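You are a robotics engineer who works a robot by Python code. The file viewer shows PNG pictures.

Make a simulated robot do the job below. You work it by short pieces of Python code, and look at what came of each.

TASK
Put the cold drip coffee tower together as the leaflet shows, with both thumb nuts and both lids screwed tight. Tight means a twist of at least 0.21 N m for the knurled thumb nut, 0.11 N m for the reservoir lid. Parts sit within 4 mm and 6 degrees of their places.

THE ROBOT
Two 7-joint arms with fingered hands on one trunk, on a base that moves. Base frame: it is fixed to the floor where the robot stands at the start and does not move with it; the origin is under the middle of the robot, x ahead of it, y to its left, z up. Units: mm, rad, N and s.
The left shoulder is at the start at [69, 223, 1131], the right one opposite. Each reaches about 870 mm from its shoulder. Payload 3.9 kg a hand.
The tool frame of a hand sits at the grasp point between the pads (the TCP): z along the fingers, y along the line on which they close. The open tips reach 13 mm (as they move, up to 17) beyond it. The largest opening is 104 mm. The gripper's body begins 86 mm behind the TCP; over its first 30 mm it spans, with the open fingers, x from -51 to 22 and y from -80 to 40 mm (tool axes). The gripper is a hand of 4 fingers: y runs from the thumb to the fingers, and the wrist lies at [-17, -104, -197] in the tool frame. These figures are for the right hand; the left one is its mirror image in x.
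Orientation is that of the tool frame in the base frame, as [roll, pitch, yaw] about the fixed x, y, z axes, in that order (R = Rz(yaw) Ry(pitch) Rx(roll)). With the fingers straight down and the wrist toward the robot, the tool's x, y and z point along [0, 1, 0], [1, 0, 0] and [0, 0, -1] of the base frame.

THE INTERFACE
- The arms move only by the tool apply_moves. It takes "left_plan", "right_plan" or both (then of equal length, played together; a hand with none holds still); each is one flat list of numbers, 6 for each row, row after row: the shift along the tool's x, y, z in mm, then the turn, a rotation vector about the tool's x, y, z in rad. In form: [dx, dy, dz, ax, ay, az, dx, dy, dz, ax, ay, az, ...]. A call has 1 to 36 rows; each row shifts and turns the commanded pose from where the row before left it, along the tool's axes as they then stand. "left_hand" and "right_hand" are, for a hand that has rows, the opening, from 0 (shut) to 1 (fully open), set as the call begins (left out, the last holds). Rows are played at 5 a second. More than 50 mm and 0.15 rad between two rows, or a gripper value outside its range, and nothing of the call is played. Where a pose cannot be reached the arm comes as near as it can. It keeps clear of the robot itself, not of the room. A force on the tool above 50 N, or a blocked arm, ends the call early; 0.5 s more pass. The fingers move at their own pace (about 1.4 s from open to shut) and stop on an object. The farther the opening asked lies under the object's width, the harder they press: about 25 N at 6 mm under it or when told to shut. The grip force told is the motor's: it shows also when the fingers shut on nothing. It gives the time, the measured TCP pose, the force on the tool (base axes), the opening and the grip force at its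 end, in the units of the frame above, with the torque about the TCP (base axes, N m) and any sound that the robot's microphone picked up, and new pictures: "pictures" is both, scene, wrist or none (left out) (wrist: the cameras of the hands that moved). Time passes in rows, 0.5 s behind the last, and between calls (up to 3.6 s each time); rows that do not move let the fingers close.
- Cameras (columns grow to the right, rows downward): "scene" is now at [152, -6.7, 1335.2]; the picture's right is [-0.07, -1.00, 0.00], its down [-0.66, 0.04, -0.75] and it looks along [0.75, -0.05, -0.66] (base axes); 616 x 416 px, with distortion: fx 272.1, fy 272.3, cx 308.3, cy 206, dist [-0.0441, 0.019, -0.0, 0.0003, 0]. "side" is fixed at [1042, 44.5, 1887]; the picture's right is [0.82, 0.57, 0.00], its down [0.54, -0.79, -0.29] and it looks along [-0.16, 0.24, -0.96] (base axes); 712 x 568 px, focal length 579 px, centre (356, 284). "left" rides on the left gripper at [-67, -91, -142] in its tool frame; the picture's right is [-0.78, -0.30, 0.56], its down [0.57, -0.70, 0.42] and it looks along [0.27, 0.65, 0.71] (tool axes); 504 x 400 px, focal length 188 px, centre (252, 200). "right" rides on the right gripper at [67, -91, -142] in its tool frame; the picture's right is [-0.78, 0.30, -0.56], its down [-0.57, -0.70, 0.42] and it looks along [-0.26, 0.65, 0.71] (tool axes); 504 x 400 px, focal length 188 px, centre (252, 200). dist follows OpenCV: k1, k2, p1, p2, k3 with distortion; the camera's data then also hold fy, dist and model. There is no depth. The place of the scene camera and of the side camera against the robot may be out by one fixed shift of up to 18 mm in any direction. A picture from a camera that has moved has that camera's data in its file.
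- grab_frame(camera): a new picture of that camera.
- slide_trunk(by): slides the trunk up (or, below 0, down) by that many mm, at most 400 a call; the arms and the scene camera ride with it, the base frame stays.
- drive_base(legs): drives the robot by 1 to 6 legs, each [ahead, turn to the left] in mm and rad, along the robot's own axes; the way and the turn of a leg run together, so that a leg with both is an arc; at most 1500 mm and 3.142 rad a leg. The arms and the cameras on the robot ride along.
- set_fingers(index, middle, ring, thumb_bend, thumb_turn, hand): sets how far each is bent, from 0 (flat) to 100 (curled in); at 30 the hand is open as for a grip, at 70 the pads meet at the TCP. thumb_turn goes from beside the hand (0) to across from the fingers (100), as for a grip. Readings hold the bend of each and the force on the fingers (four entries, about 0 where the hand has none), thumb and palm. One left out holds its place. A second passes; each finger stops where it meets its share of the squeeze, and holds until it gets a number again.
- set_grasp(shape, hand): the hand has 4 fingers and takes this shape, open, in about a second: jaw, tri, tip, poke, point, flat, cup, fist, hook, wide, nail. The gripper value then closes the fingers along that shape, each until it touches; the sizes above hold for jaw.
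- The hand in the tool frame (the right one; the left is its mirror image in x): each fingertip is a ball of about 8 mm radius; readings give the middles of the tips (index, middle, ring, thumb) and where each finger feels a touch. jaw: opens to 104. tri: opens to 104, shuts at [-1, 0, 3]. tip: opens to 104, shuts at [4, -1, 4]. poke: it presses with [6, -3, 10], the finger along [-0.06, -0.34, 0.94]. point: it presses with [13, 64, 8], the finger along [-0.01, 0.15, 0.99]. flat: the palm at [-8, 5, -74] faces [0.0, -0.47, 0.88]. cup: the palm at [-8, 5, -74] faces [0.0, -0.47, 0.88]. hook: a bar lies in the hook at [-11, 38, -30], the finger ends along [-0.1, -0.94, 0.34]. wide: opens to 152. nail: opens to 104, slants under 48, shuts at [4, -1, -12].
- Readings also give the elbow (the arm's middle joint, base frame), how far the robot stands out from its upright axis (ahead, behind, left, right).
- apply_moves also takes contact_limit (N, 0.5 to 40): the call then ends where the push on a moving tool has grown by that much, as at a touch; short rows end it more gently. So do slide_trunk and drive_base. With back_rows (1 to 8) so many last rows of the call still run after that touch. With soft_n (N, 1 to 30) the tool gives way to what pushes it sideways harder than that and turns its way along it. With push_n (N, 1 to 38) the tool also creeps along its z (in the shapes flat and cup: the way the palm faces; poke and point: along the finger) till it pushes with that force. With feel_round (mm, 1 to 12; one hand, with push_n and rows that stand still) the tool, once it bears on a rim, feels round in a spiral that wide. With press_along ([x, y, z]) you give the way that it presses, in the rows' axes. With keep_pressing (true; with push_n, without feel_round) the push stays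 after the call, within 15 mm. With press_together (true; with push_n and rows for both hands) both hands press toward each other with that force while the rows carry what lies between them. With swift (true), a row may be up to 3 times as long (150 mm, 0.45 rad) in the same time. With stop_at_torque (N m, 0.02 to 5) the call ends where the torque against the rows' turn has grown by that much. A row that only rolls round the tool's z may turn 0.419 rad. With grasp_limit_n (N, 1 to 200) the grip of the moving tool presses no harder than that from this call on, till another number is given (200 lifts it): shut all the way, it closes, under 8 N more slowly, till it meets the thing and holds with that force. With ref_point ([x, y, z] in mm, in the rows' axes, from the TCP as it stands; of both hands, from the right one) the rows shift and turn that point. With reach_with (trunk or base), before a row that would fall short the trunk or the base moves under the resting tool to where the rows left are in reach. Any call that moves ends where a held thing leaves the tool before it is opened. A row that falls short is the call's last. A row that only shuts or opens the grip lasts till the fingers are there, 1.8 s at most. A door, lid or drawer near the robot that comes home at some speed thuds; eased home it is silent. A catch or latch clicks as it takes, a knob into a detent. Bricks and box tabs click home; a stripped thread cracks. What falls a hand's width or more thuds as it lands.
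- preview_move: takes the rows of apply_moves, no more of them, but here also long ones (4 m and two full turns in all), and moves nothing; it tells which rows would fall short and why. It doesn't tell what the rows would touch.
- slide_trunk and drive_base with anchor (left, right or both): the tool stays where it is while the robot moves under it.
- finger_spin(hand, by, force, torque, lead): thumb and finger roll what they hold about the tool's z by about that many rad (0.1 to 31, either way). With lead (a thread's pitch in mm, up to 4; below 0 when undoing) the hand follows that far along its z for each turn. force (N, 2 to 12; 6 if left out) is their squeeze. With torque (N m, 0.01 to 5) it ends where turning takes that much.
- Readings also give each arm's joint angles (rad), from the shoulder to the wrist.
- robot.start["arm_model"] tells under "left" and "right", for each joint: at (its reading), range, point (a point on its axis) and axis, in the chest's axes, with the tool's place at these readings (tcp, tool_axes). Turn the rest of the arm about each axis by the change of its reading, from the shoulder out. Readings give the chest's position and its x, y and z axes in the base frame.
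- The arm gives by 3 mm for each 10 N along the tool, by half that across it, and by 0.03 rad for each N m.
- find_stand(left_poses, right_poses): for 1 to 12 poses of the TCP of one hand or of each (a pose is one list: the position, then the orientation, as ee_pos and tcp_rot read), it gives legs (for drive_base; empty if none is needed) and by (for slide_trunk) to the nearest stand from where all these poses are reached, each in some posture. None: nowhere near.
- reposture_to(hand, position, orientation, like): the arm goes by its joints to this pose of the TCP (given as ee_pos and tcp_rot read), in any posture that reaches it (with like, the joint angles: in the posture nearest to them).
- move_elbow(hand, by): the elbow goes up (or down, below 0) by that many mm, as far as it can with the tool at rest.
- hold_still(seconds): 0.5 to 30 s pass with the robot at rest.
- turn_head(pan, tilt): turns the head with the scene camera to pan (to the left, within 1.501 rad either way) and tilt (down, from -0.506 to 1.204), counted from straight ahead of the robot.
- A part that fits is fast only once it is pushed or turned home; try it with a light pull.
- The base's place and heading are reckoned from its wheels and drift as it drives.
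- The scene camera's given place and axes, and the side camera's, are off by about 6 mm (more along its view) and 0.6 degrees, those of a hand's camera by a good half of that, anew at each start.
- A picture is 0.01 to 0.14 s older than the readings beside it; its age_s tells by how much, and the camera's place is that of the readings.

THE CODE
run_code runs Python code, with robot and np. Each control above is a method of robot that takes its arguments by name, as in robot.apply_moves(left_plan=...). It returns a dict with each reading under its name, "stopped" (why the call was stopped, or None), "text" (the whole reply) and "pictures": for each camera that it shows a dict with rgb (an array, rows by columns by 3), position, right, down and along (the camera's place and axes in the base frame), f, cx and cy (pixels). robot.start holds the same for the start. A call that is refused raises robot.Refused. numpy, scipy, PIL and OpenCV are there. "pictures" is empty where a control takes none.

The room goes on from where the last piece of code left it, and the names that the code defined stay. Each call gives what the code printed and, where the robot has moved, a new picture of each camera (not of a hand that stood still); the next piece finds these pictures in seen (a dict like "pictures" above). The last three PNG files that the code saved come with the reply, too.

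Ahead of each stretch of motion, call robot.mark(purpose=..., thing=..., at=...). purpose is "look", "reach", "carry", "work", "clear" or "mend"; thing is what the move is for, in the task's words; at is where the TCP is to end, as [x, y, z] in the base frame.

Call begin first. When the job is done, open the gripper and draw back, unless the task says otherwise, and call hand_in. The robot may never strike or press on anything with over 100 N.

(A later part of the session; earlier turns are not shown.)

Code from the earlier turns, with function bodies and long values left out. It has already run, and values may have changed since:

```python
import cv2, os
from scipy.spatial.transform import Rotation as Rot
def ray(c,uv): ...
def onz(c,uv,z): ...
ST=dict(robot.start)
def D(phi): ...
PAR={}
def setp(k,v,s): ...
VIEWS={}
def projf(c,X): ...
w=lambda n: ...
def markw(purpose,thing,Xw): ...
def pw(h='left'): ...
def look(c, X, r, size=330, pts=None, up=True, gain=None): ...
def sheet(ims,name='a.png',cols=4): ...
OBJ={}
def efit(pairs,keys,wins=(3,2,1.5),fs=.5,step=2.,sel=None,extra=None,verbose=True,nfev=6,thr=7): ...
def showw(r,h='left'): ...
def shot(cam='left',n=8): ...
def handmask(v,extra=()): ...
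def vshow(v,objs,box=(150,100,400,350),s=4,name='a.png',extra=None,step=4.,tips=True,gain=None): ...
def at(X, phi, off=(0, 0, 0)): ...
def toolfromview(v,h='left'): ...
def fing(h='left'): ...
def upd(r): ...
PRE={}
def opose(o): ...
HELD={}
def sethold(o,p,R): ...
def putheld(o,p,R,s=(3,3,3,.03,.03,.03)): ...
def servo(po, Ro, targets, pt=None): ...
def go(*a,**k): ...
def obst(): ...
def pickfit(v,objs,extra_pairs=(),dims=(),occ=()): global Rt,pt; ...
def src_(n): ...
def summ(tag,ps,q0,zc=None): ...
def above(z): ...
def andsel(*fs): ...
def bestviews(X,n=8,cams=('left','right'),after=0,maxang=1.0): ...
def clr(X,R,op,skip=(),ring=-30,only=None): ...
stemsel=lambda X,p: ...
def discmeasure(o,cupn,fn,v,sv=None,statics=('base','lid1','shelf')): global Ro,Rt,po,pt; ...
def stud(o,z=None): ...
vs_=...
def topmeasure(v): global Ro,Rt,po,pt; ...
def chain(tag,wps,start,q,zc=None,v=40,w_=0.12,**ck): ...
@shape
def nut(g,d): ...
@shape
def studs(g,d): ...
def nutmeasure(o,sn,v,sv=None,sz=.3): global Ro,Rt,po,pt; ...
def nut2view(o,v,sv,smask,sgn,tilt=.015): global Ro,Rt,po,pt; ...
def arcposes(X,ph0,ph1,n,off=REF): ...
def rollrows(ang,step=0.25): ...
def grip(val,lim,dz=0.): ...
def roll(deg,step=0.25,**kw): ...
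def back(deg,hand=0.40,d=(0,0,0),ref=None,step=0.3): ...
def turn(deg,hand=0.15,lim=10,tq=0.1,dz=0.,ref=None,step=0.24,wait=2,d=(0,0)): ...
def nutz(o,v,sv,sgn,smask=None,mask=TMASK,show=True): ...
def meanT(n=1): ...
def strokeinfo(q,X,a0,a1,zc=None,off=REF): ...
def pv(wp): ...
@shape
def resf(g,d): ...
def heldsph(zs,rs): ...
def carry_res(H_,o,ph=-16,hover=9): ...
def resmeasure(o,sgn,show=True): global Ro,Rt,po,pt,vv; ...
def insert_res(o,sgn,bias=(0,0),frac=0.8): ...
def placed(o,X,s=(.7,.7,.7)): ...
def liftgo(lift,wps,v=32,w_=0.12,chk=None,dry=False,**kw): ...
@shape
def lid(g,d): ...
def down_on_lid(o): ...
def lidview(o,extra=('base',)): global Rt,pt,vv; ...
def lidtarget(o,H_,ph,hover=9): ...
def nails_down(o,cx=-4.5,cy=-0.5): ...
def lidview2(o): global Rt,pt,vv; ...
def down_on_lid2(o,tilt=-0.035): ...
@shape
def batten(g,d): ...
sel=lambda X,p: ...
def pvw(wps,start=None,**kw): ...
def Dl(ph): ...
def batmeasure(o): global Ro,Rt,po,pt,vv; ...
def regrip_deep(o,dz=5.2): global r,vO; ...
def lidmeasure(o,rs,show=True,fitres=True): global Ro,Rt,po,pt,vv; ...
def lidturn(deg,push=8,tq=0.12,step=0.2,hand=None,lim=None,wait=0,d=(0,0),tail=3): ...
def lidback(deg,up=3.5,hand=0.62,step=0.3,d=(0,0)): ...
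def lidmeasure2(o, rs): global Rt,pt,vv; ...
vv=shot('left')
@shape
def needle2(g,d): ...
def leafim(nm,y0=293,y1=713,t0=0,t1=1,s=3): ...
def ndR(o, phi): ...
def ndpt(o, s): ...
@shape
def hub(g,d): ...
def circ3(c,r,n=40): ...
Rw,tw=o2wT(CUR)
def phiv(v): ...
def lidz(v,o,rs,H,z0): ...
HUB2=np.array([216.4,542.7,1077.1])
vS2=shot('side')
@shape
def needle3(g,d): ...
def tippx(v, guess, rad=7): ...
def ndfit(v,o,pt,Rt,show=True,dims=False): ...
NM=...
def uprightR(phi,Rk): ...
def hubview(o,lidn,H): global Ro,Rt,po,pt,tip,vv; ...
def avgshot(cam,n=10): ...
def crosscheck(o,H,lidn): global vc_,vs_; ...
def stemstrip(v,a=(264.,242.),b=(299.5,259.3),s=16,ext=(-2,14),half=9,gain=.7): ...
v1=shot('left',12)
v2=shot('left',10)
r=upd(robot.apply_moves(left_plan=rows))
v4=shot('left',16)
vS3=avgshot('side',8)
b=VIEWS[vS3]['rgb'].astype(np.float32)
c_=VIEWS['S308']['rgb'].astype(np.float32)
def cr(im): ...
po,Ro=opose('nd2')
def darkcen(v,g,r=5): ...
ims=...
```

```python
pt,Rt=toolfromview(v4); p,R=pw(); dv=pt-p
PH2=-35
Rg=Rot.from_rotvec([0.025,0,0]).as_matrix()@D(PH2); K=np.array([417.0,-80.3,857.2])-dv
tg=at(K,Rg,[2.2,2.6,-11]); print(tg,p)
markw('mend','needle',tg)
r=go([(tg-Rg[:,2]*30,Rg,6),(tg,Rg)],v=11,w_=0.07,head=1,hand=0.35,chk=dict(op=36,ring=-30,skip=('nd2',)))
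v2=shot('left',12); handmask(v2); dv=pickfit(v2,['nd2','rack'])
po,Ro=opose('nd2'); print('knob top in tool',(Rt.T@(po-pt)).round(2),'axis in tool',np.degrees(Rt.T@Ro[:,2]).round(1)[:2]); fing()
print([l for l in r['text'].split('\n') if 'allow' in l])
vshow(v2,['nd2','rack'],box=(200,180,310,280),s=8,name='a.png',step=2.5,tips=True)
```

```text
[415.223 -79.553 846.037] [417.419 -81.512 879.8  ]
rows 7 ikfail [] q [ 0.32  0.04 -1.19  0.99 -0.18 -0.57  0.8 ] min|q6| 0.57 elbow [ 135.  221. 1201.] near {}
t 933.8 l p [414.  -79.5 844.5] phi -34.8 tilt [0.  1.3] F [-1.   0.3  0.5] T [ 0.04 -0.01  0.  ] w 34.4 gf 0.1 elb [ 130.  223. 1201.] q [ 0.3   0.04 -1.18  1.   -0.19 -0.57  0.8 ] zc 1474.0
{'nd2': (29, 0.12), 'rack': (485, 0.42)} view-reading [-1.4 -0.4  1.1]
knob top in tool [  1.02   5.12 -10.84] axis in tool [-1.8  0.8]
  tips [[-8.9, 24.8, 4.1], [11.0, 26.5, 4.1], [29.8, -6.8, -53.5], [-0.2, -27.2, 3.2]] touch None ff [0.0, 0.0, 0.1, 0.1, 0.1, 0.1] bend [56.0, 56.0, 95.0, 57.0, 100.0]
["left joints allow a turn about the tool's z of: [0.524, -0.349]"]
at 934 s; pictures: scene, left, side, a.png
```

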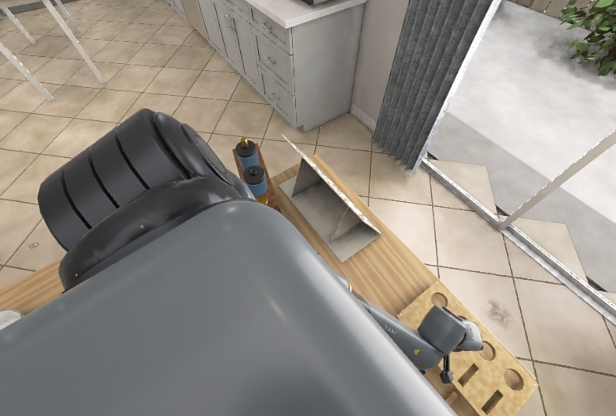

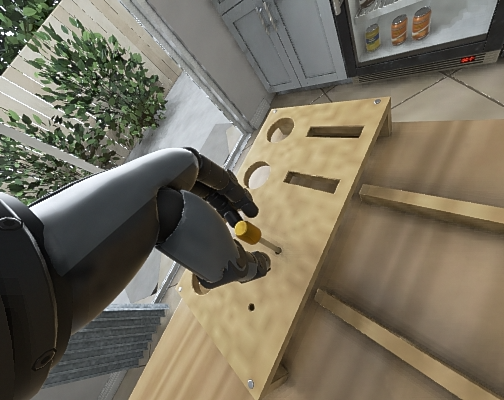

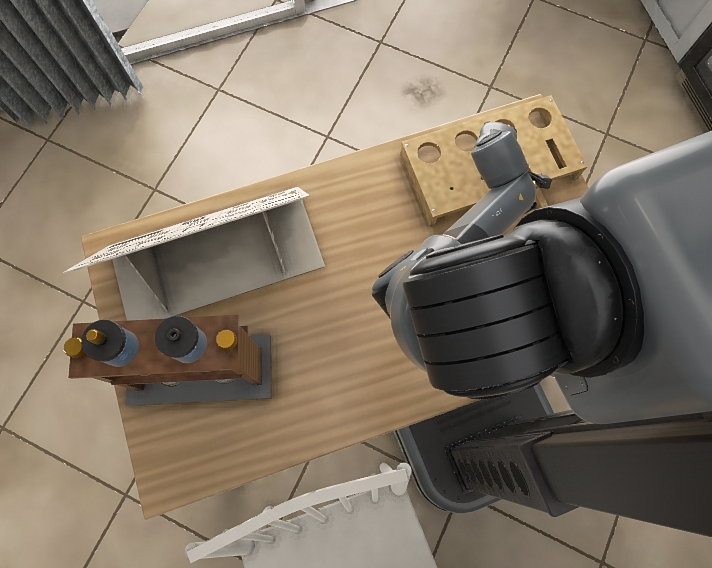

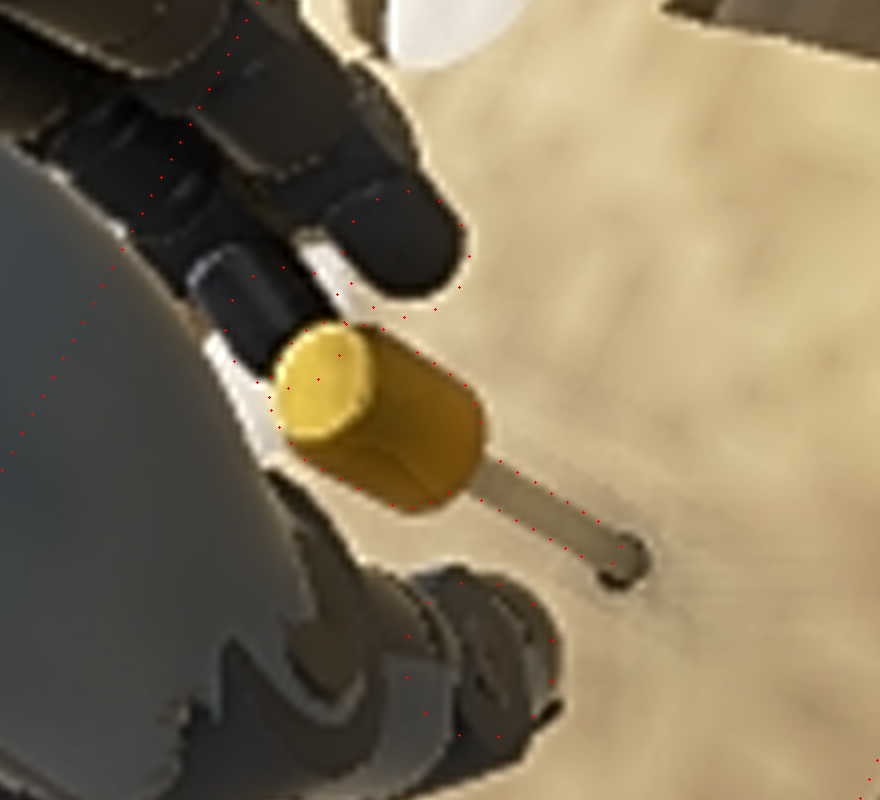

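```python
markw('mend','needle',pw()[0])
r=upd(robot.apply_moves(left_plan=[0.]*6*4,left_hand=0.04,grasp_limit_n=15)); showw(r); fing()
T_=ST['left_touch']; assert T_[0] and T_[1] and T_[3]
v3=shot('left',8)
p,R=pw(); markw('carry','needle',p-R[:,2]*9)
rows=[x for dz in (1.5,2,2.5,3) for x in (0.,0.,-float(dz),0.,0.,0.)]
r=upd(robot.apply_moves(left_plan=rows,contact_limit=3.5)); showw(r); fing()
v4=shot('left',8)
sheet([cv2.resize(VIEWS[v]['rgb'][205:275,225:305].clip(0,255).astype(np.uint8),None,fx=9,fy=9,interpolation=cv2.INTER_CUBIC) for v in (v3,v4)],'a.png',2)
```

```text
t 935.5 l p [414.2 -79.8 844.5] phi -34.9 tilt [0.1 1.3] F [ 0.6 -0.1 -0.4] T [-0.05 -0.05  0.03] w 9.9 gf 10.7 elb [ 130.  223. 1201.] q [ 0.3   0.04 -1.18  1.   -0.19 -0.57  0.8 ] zc 1474.0
  tips [[-7.6, 10.9, 3.6], [10.4, 12.0, 3.6], [29.9, -6.7, -61.7], [0.1, -14.9, 1.7]] touch [[-4.4, 6.3, 4.2], [7.5, 6.7, 4.0], None, [1.3, -8.4, 1.9]] ff [4.9, 5.3, 0.1, 0.1, 9.0, 0.0] bend [68.0, 67.0, 100.0, 65.0, 100.0]
t 936.8 l p [414.5 -80.3 855.9] phi -34.9 tilt [0.1 1.3] F [ 1.3 -0.1 -1.3] T [-0.02 -0.02 -0.03] w 10.2 gf 14.9 elb [ 132.  226. 1200.] q [ 0.3   0.06 -1.18  1.06 -0.18 -0.6   0.79] zc 1474.0
  tips [[-8.5, 10.1, 3.7], [11.0, 10.7, 3.0], [30.1, -3.9, -63.9], [0.1, -14.9, 1.7]] touch [[-4.9, 6.0, 4.0], [8.3, 6.6, 3.6], None, [0.7, -9.0, 2.5]] ff [6.8, 6.7, 0.0, 0.0, 12.1, 0.0] bend [68.0, 68.0, 100.0, 64.0, 100.0]
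at 937 s; pictures: scene, left, side, a.png
```

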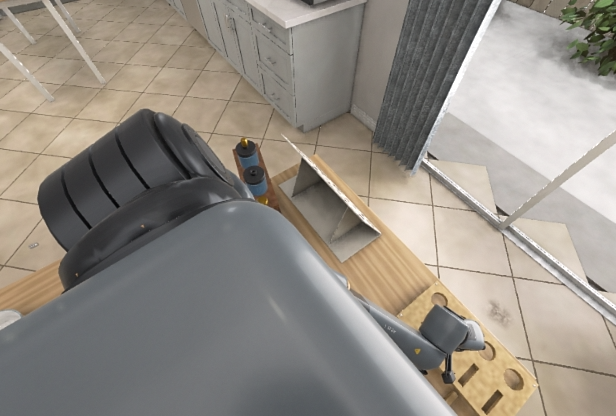

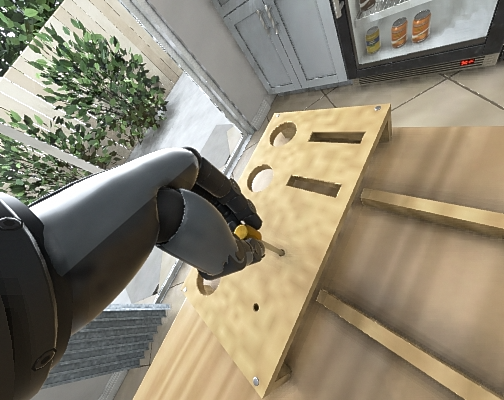

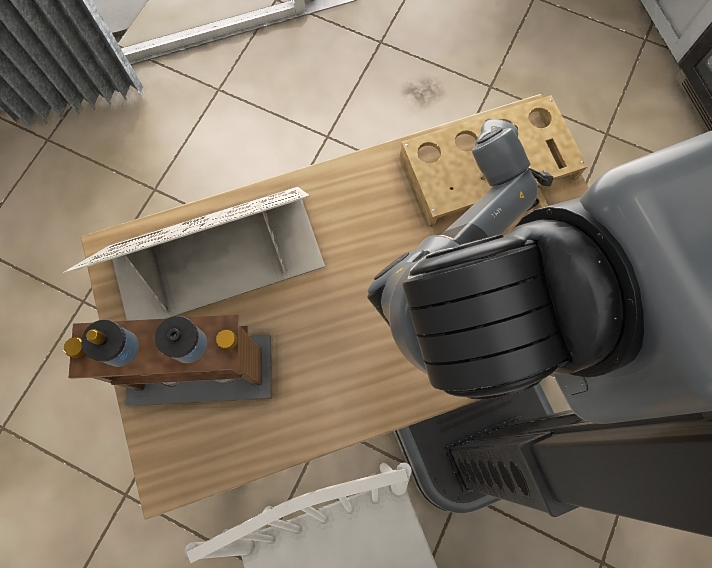

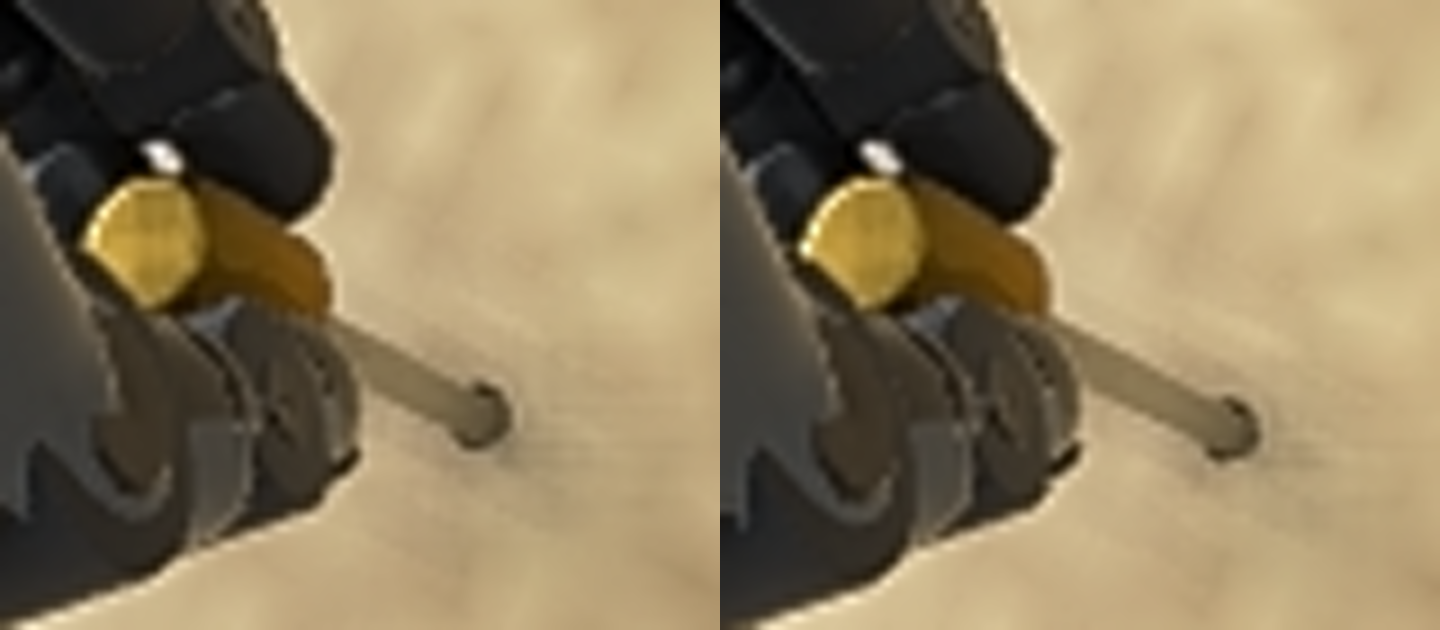

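```python
p,R=pw(); markw('carry','needle',p-R[:,2]*65)
rows=[x for dz in [5]*13 for x in (0.,0.,-float(dz),0.,0.,0.)]
r=upd(robot.apply_moves(left_plan=rows,contact_limit=3.5)); showw(r); fing()
v4=shot('left',16); handmask(v4); dv=pickfit(v4,['rack'])
OBJ['nd2']='needle3'; HELD['nd2']=(np.array([1.8,1.,-9.]),HELD['nd1'][1])
m=np.zeros((400,504),np.uint8); cv2.fillPoly(m,[NM.astype(np.int32)],1); VIEWS[v4]['mask']=m
for _ in range(2):
    po,Ro,tip=ndfit(v4,'nd2',pt,Rt); HELD['nd2']=(HELD['nd2'][0],Rt.T@Ro)
vshow(v4,['nd2'],box=(225,205,325,285),s=11,name='a.png',step=1.5,tips=False)
```

```text
t 939.8 l p [413.6 -81.9 919. ] phi -34.9 tilt [0.1 1.3] F [ 0.7  0.7 -0.4] T [-0.02  0.02 -0.02] w 9.9 gf 15.0 elb [ 136.  259. 1202.] q [ 0.3   0.16 -1.18  1.37 -0.08 -0.82  0.72] zc 1474.0
  tips [[-8.5, 10.1, 3.7], [11.0, 10.7, 3.0], [30.1, -3.9, -63.9], [0.1, -14.9, 1.7]] touch [[-3.5, 6.1, 3.9], [8.4, 6.4, 3.4], None, [0.5, -9.0, 2.4]] ff [6.7, 6.8, 0.0, 0.1, 12.3, 0.1] bend [68.0, 68.0, 100.0, 64.0, 100.0]
{'rack': (396, 0.31)} view-reading [-0.   0.3  1.2]
{('L318', 'nd2'): (104, 0.25)} knob [ 2.42  1.19 -9.2 ] tip [  0.77   3.02 126.07] tilt W [-0.1 -0.1]
{('L318', 'nd2'): (104, 0.27)} knob [ 2.41  1.27 -9.2 ] tip [  0.73   2.97 126.08] tilt W [-0.1 -0.2]
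at 940 s; pictures: scene, left, side, a.png
```

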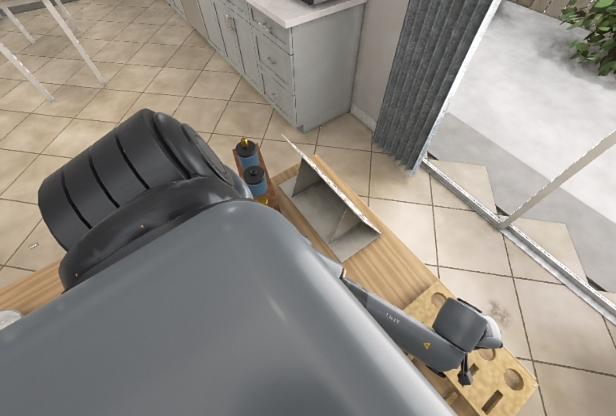

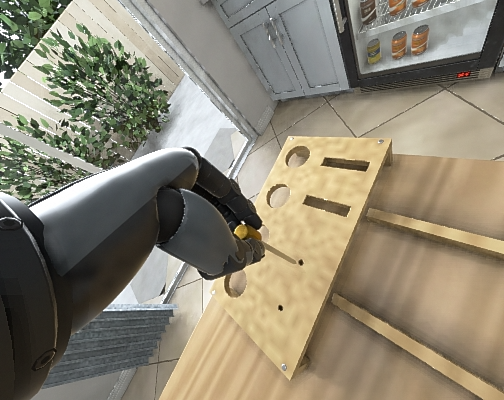

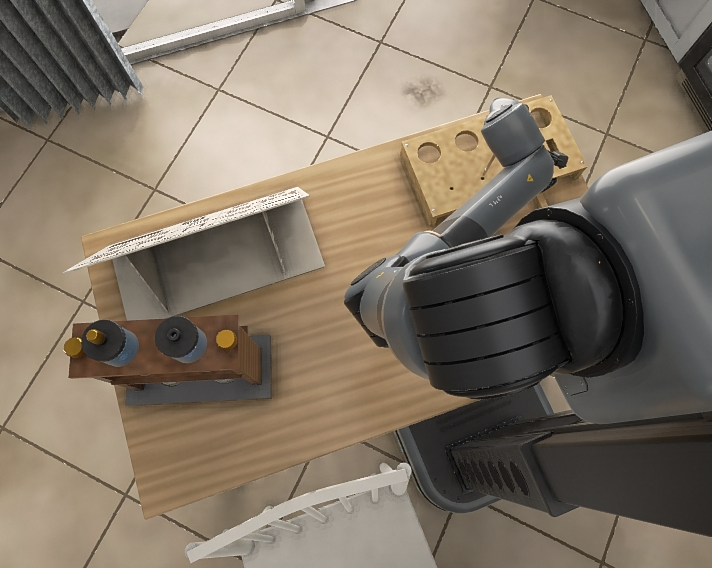

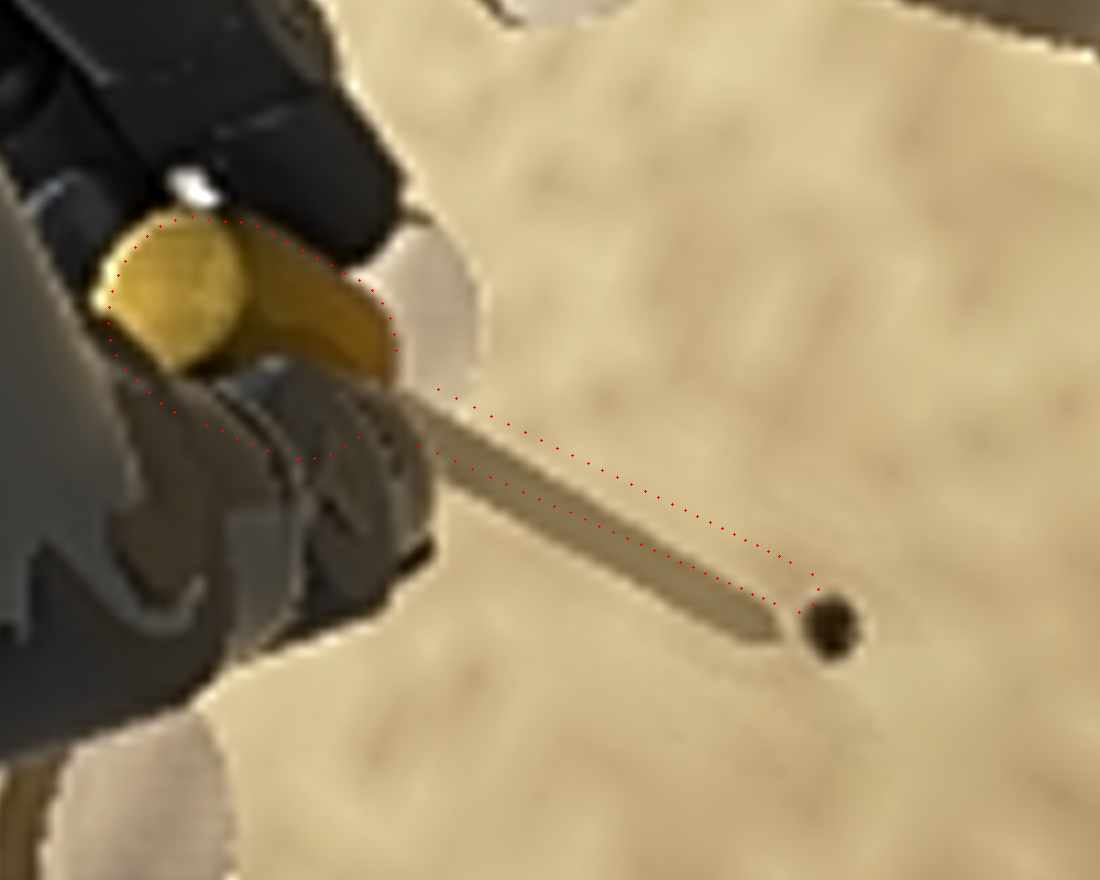

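```python
def init_tip(v,o,uv,pt,Rt):
    o_,d=ray(w(v),np.array(uv,float)); d=d/np.linalg.norm(d); K=pt+Rt@HELD[o][0]; b=(o_-K)@d; t=-b+np.sqrt(b*b-((o_-K)@(o_-K)-135.3**2)); tp=o_+t*d
    a=Rt.T@(K-tp)/135.3; R0=np.diag([1.,-1,-1]); ax=np.cross(R0[:,2],a); HELD[o]=(HELD[o][0],Rot.from_rotvec(ax/np.linalg.norm(ax)*np.arcsin(np.linalg.norm(ax))).as_matrix()@R0)
HELD['nd2']=(np.array([1.8,0.5,-10.]),HELD['nd2'][1])
init_tip(v4,'nd2',(295.7,262.6),pt,Rt)
po,Ro,tip=ndfit(v4,'nd2',pt,Rt)
vshow(v4,['nd2'],box=(225,205,325,285),s=11,name='a.png',step=1.5,tips=False)
```

```text
{('L318', 'nd2'): (94, 0.12)} knob [  1.16   0.88 -10.21] tip [  7.6    1.09 124.93] tilt W [-1.5 -3.4]
at 940 s; pictures: a.png
```

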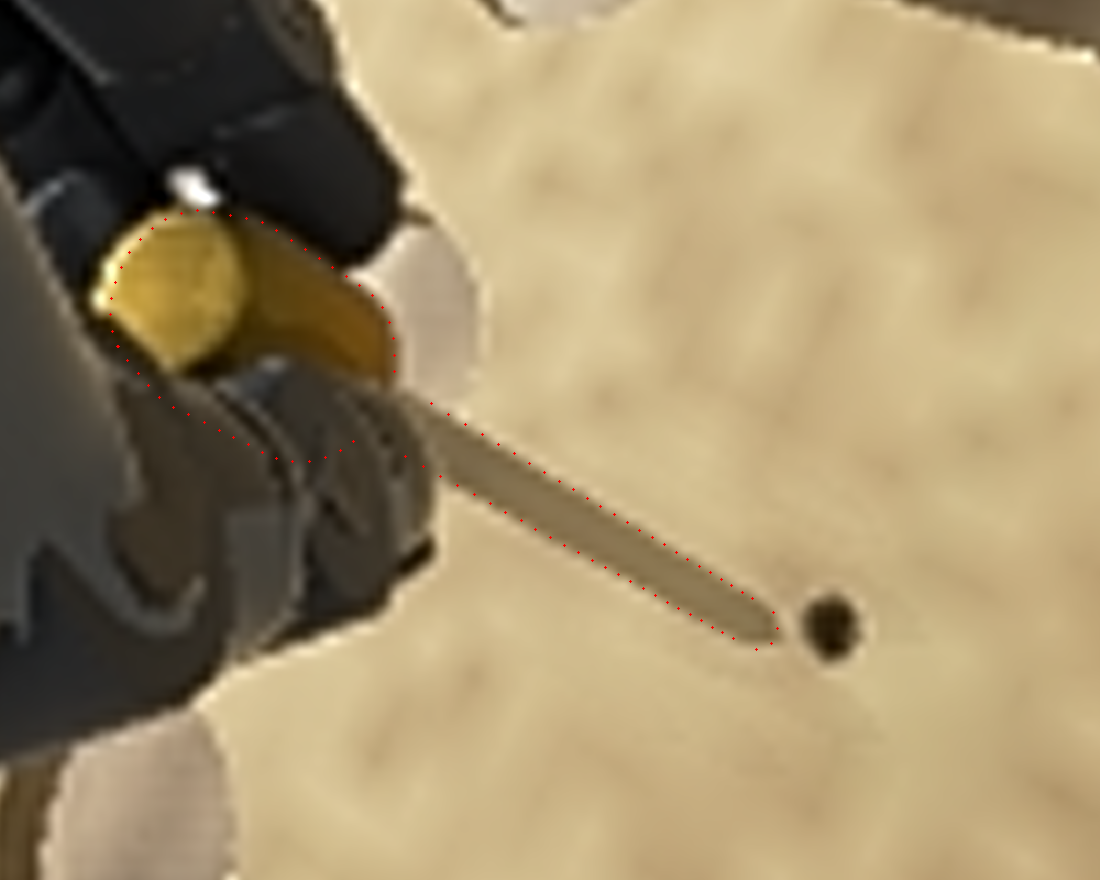

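```python
sethold('nd2',pt,Rt); tk,Rk=HELD['nd2']; TIP=tk-Rk[:,2]*135.3
Ri=uprightR(-45,Rk); ins=at(HUB2+[0,0,13]-np.array([0,-2.5,-2.]),Ri,TIP); print(ins)
NH=(np.array([TIP*s+tk*(1-s) for s in np.linspace(0.1,1,13)]),np.array([9,9]+[3]*11,float))
markw('carry','needle',ins)
wps=[(np.array([420,-66,980.]),D(-35),25),(np.array([440,100,1095.]),D(-35)),(np.array([415,290,1185.]),D(-40)),(np.array([300,470,1230.]),Ri),(ins+[8,-6,14],Ri,15),(ins,Ri)]
r=go(wps,v=31,chk=dict(op=12,ring=-30,held=NH,skip=('nd2',),lim=40)); fing()
hubview('nd2','lid2',HUB2); crosscheck('nd2',HUB2,'lid2'); sheet([stemstrip(v,b=(295.7,262.6),a=(263,243)) for v in (v4,vv)],'c.png',1)
```

```text
[ 214.603  544.665 1217.254]
rows 28 ikfail [] q [-0.94  1.02  0.92  2.03  1.95 -1.4  -1.07] min|q6| 0.73 elbow [-148.  465. 1415.] near {('held', 'rack'): (26, 0), ('held', 'lid2'): (12, 27), ('held', 'res2'): (28, 27)}
t 945.7 l p [ 215.7  544.9 1218.1] phi -44.9 tilt [-1.8 -2. ] F [-0.2 -0.7 -1. ] T [ 0.01  0.01 -0.02] w 10.1 gf 14.9 elb [-144.  458. 1390.] q [-0.85  0.96  0.92  2.03  1.89 -1.48 -1.04] zc 1472.9
  tips [[-8.5, 10.1, 3.7], [10.7, 10.9, 4.6], [30.1, -3.9, -63.9], [-0.3, -14.5, 1.6]] touch [[-3.7, 6.5, 4.0], [8.9, 7.4, 3.7], None, [1.0, -8.3, 2.0]] ff [6.6, 7.6, 0.0, 0.0, 12.2, 0.0] bend [68.0, 67.0, 100.0, 64.0, 100.0]
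{'top': (282, 0.23), 'nut1': (40, 0.22), 'nut2': (35, 0.56), 'lid1': (95, 0.16), 'lid2': (75, 0.13), 'res1': (41, 0.15), 'res2': (32, 0.32)} view-reading [ 2.1 -3.2 -3. ]
{('L319', 'nd2'): (93, 0.31)} knob [  1.12   0.76 -10.56] tip [  8.62   0.55 124.53] tilt W [-0.3 -0.8]
tip-hub [ 3.78  1.36 13.24]
S320 {('S320', 'lid1'): (115, 0.2), ('S320', 'lid2'): (127, 0.17), ('S320', 'nut2'): (27, 0.51), ('S320', 'top'): (449, 0.32)} [ 1.458 -1.981 -3.409  0.003  0.001 -0.003]
C321 {('C321', 'lid1'): (43, 0.06), ('C321', 'lid2'): (57, 0.09)} [-1.407 -1.817 -1.038 -0.002  0.001 -0.002]
at 946 s; pictures: scene, left, side, a.png, b.png, c.png
```

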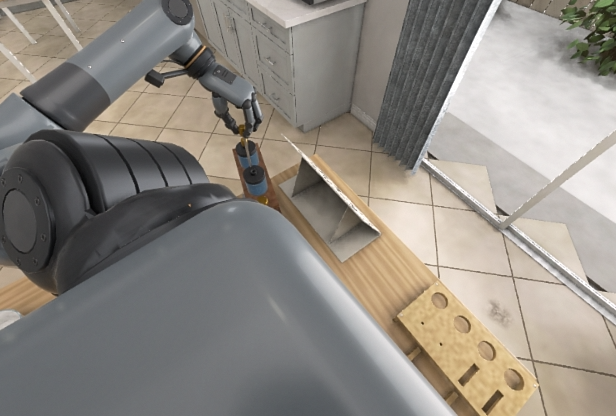

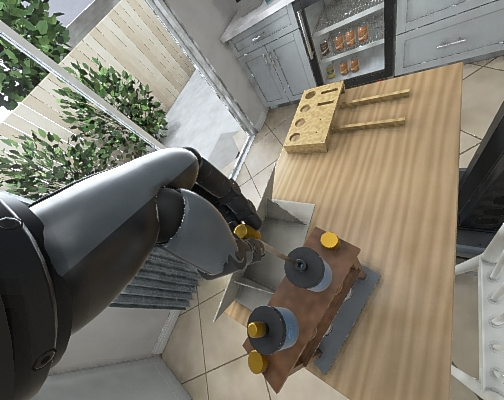

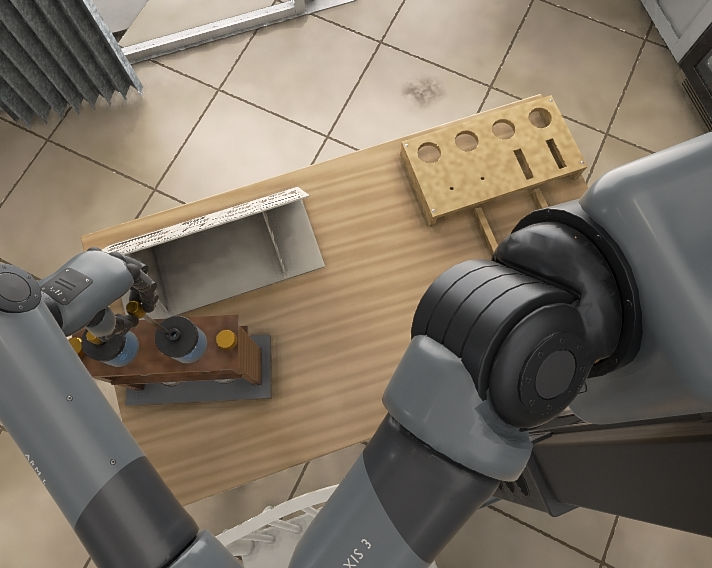

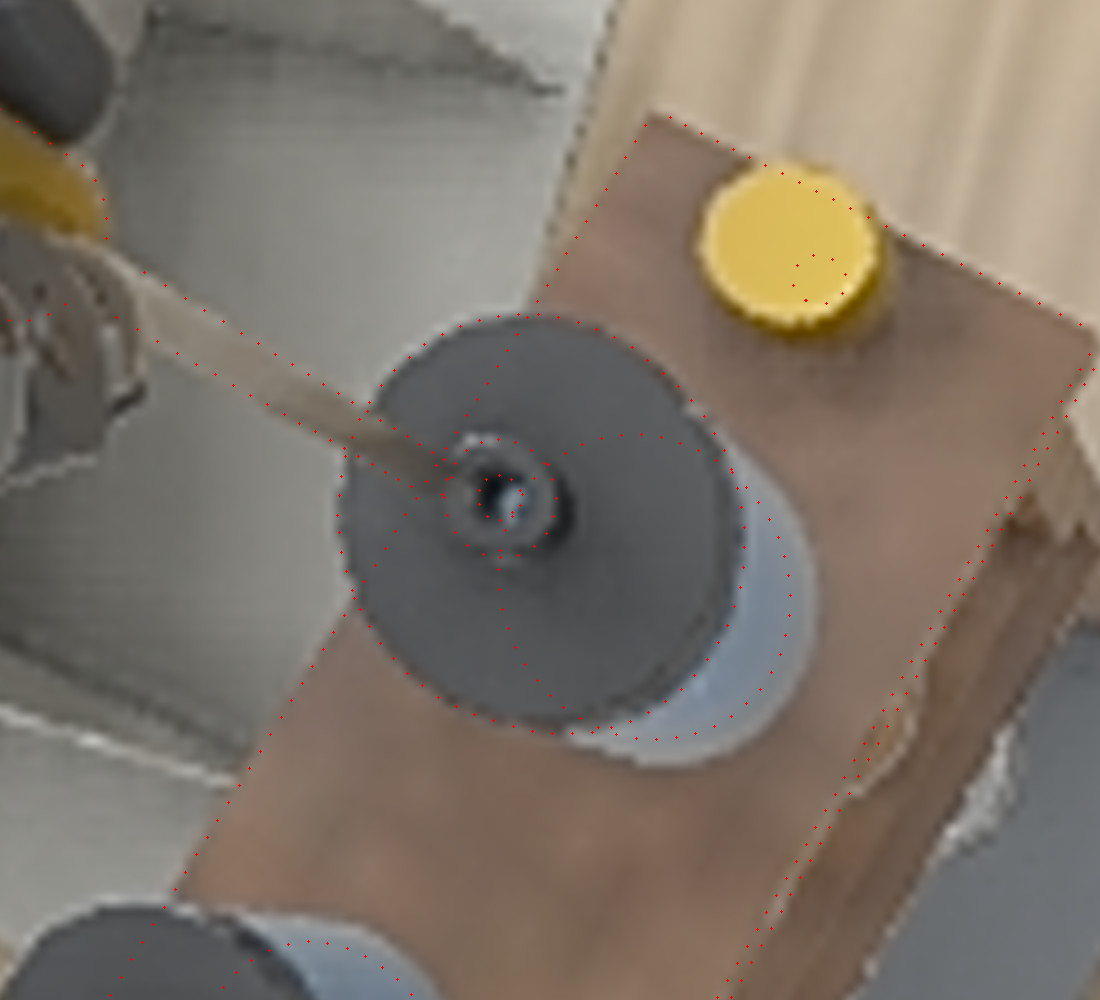

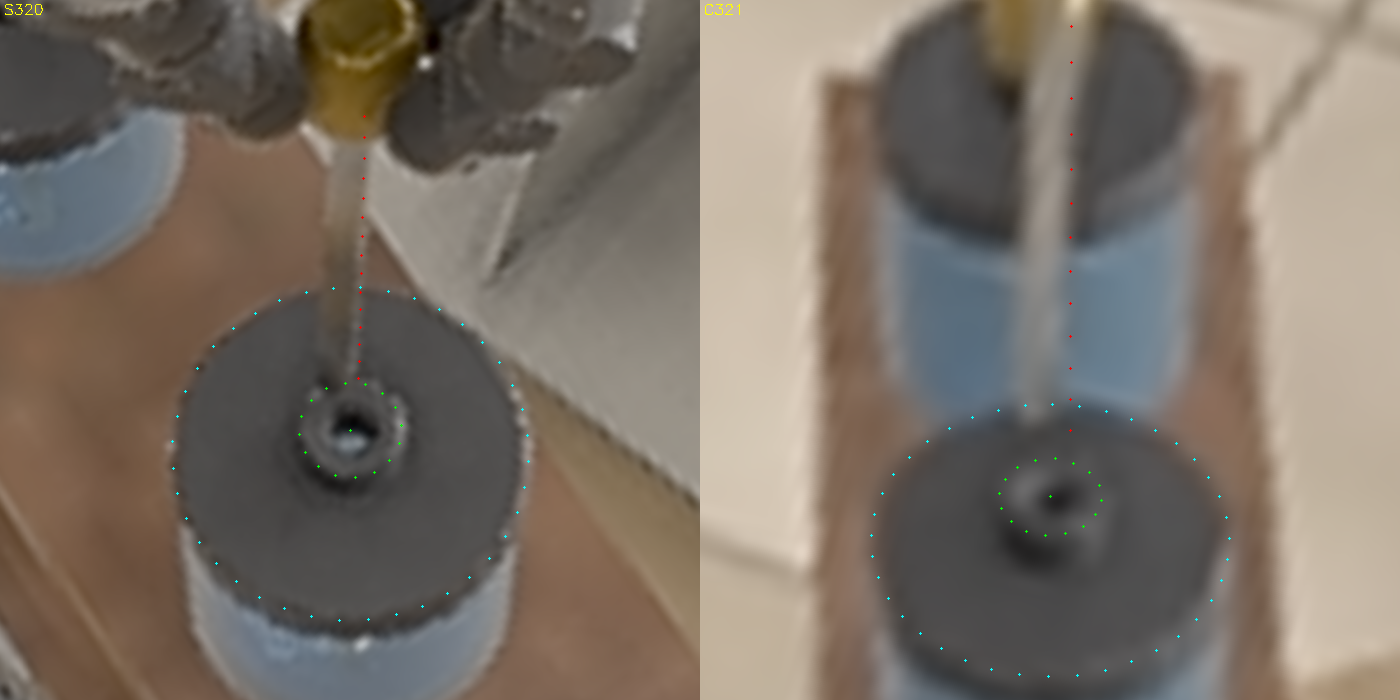

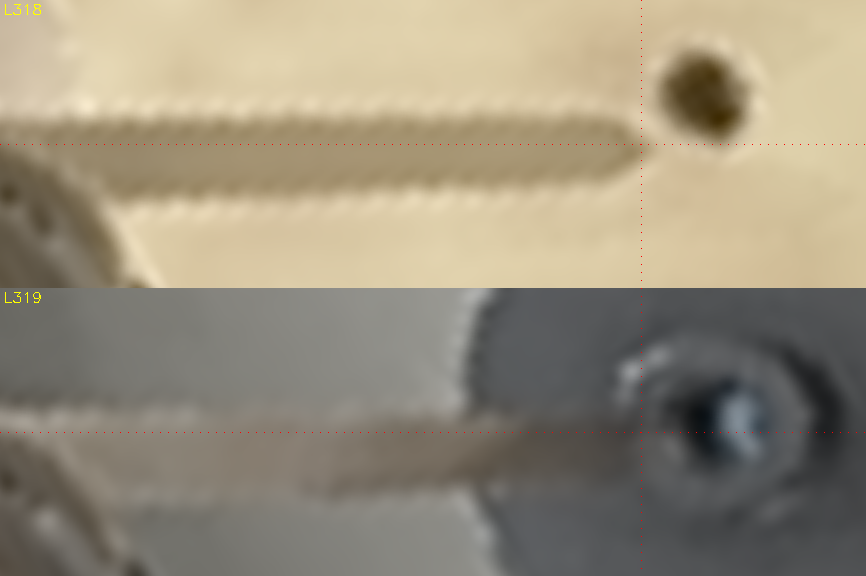

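```python
def joint(o,H,d0=None):
    global po,Ro,tip
    q=PAR['o_'+o].copy()
    if d0 is not None:
        po,Ro=opose(o); a=(po-(H+np.array(d0)))/135.3; a[2]=np.sqrt(1-a[0]**2-a[1]**2); ax=np.cross(Ro[:,2],a); PRE[o]=Rot.from_rotvec(ax).as_matrix()@Ro; q[3:]=0
    setp('o_'+o,q,[1.2,1.2,.5,.001,.04,.04])
    def stem(X,p): return (X[:,2]<q[2]-26)&(X[:,2]>H[2]+2)&(X[:,2]>q[2]-128)
    def hand(X,p): return (X[:,2]>H[2]+2)&(X[:,2]>q[2]-128)
    st=efit([(vv,o),(vs_,o),(vc_,o)],['o_'+o],wins=(1.8,1.4,1.1),fs=.4,step=1.,thr=4,verbose=False,sel={(vv,o):hand,(vs_,o):stem,(vc_,o):stem})
    po,Ro=opose(o); tip=po-Ro[:,2]*135.3; print(list(st.values()),'tip-hub',(tip-H).round(2),'knob-hub',(po-H).round(1),'tilt',np.degrees(Ro[:2,2]).round(1),'in hand',(Rt.T@(po-pt)).round(1),(Rt.T@(tip-pt)).round(1))
    ax=np.array([po-Ro[:,2]*s for s in np.arange(30,135.4,7.5)])
    sheet([look(v,H+[0,0,35],55,size=520,gain=.7,pts=[ax,np.vstack([circ3(H,8.3,16),H[None]])]) for v in (vs_,vc_,vv)],'b.png',3)
joint('nd2',HUB2,d0=(-2,2,13))
```

```text
[(95, 0.32), (54, 0.24), (55, 0.3)] tip-hub [-2.84  2.59 14.  ] knob-hub [  2.9   0.  149.2] tilt [ 2.4 -1.1] in hand [  1.3   0.3 -11.2] [  4.8  -5.  124. ]
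at 946 s; pictures: b.png
```

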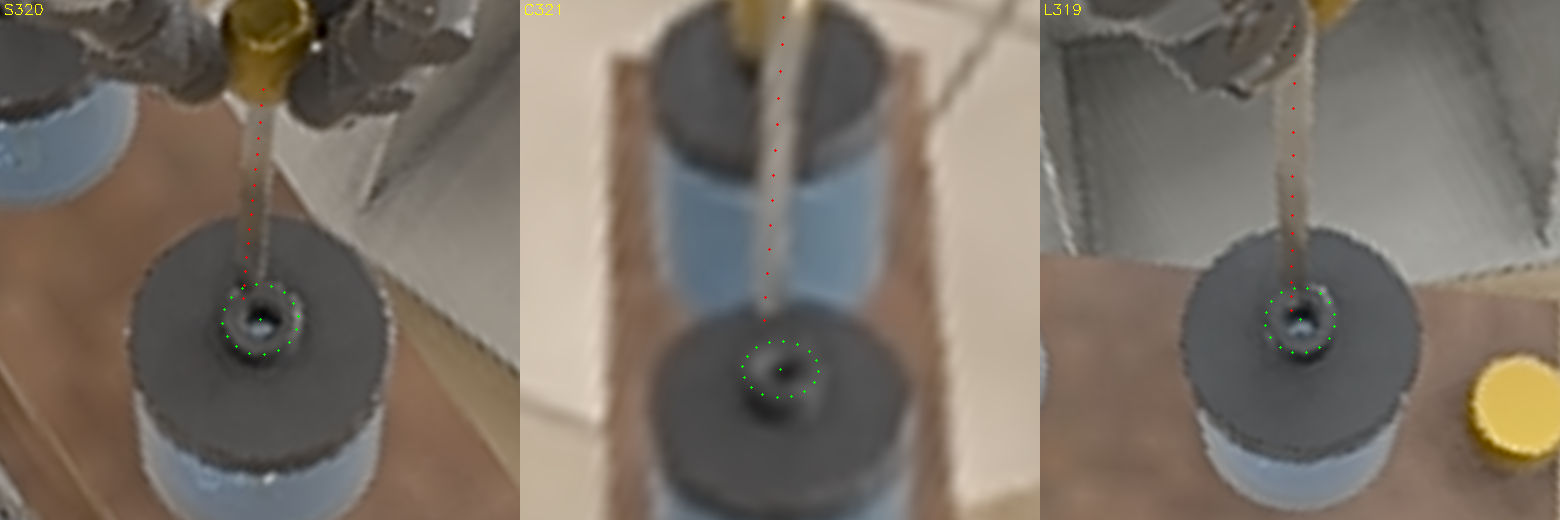

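```python
def upr(Ro):
    ax=np.cross(Ro[:,2],[0,0,1.]); return Rot.from_rotvec(ax*0.92).as_matrix()@Ro
sethold('nd2',pt,Rt)
wp=servo(po,Ro,[(HUB2+[0.0,0.2,135.3+6.0],upr(Ro))],pt); print(wp[0][0]-pw()[0])
markw('carry','needle',wp[0][0])
r=go(wp,v=4,w_=0.02)
hubview('nd2','lid2',HUB2); putheld('nd2',pt,Rt); crosscheck('nd2',HUB2,'lid2'); joint('nd2',HUB2)
```

```text
[-2.451 -0.034 -7.887]
t 946.7 l p [ 213.8  544.1 1209.6] phi -45.3 tilt [ 0.3 -3. ] F [-0.4  1.  -0.7] T [ 0.01 -0.02  0.04] w 10.1 gf 14.8 elb [-146.  453. 1383.] q [-0.85  0.93  0.91  2.02  1.9  -1.47 -1.09] zc 1472.9
{'top': (271, 0.19), 'nut1': (41, 0.38), 'nut2': (35, 0.45), 'lid1': (98, 0.19), 'lid2': (79, 0.13), 'res1': (45, 0.13), 'res2': (33, 0.29)} view-reading [ 2.3 -2.2 -2.2]
{('L322', 'nd2'): (105, 0.22)} knob [  1.02   0.31 -11.43] tip [  3.37  -6.89 123.66] tilt W [ 1.3 -0.4]
tip-hub [-2.52  0.98  6.4 ]
S323 {('S323', 'lid1'): (98, 0.21), ('S323', 'lid2'): (126, 0.18), ('S323', 'nut2'): (27, 0.42), ('S323', 'top'): (455, 0.37)} [ 0.645 -1.463 -4.184  0.003 -0.    -0.004]
C324 {('C324', 'lid1'): (42, 0.11), ('C324', 'lid2'): (58, 0.1)} [-1.441 -1.849 -0.85  -0.002  0.001 -0.001]
[(95, 0.26), (52, 0.41), (55, 0.19)] tip-hub [0.12 0.5  6.48] knob-hub [  0.4   0.2 141.8] tilt [ 0.1 -0.1] in hand [  0.9   0.1 -11.6] [  4.9  -4.7 123.6]
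at 947 s; pictures: scene, left, side, a.png, b.png
```

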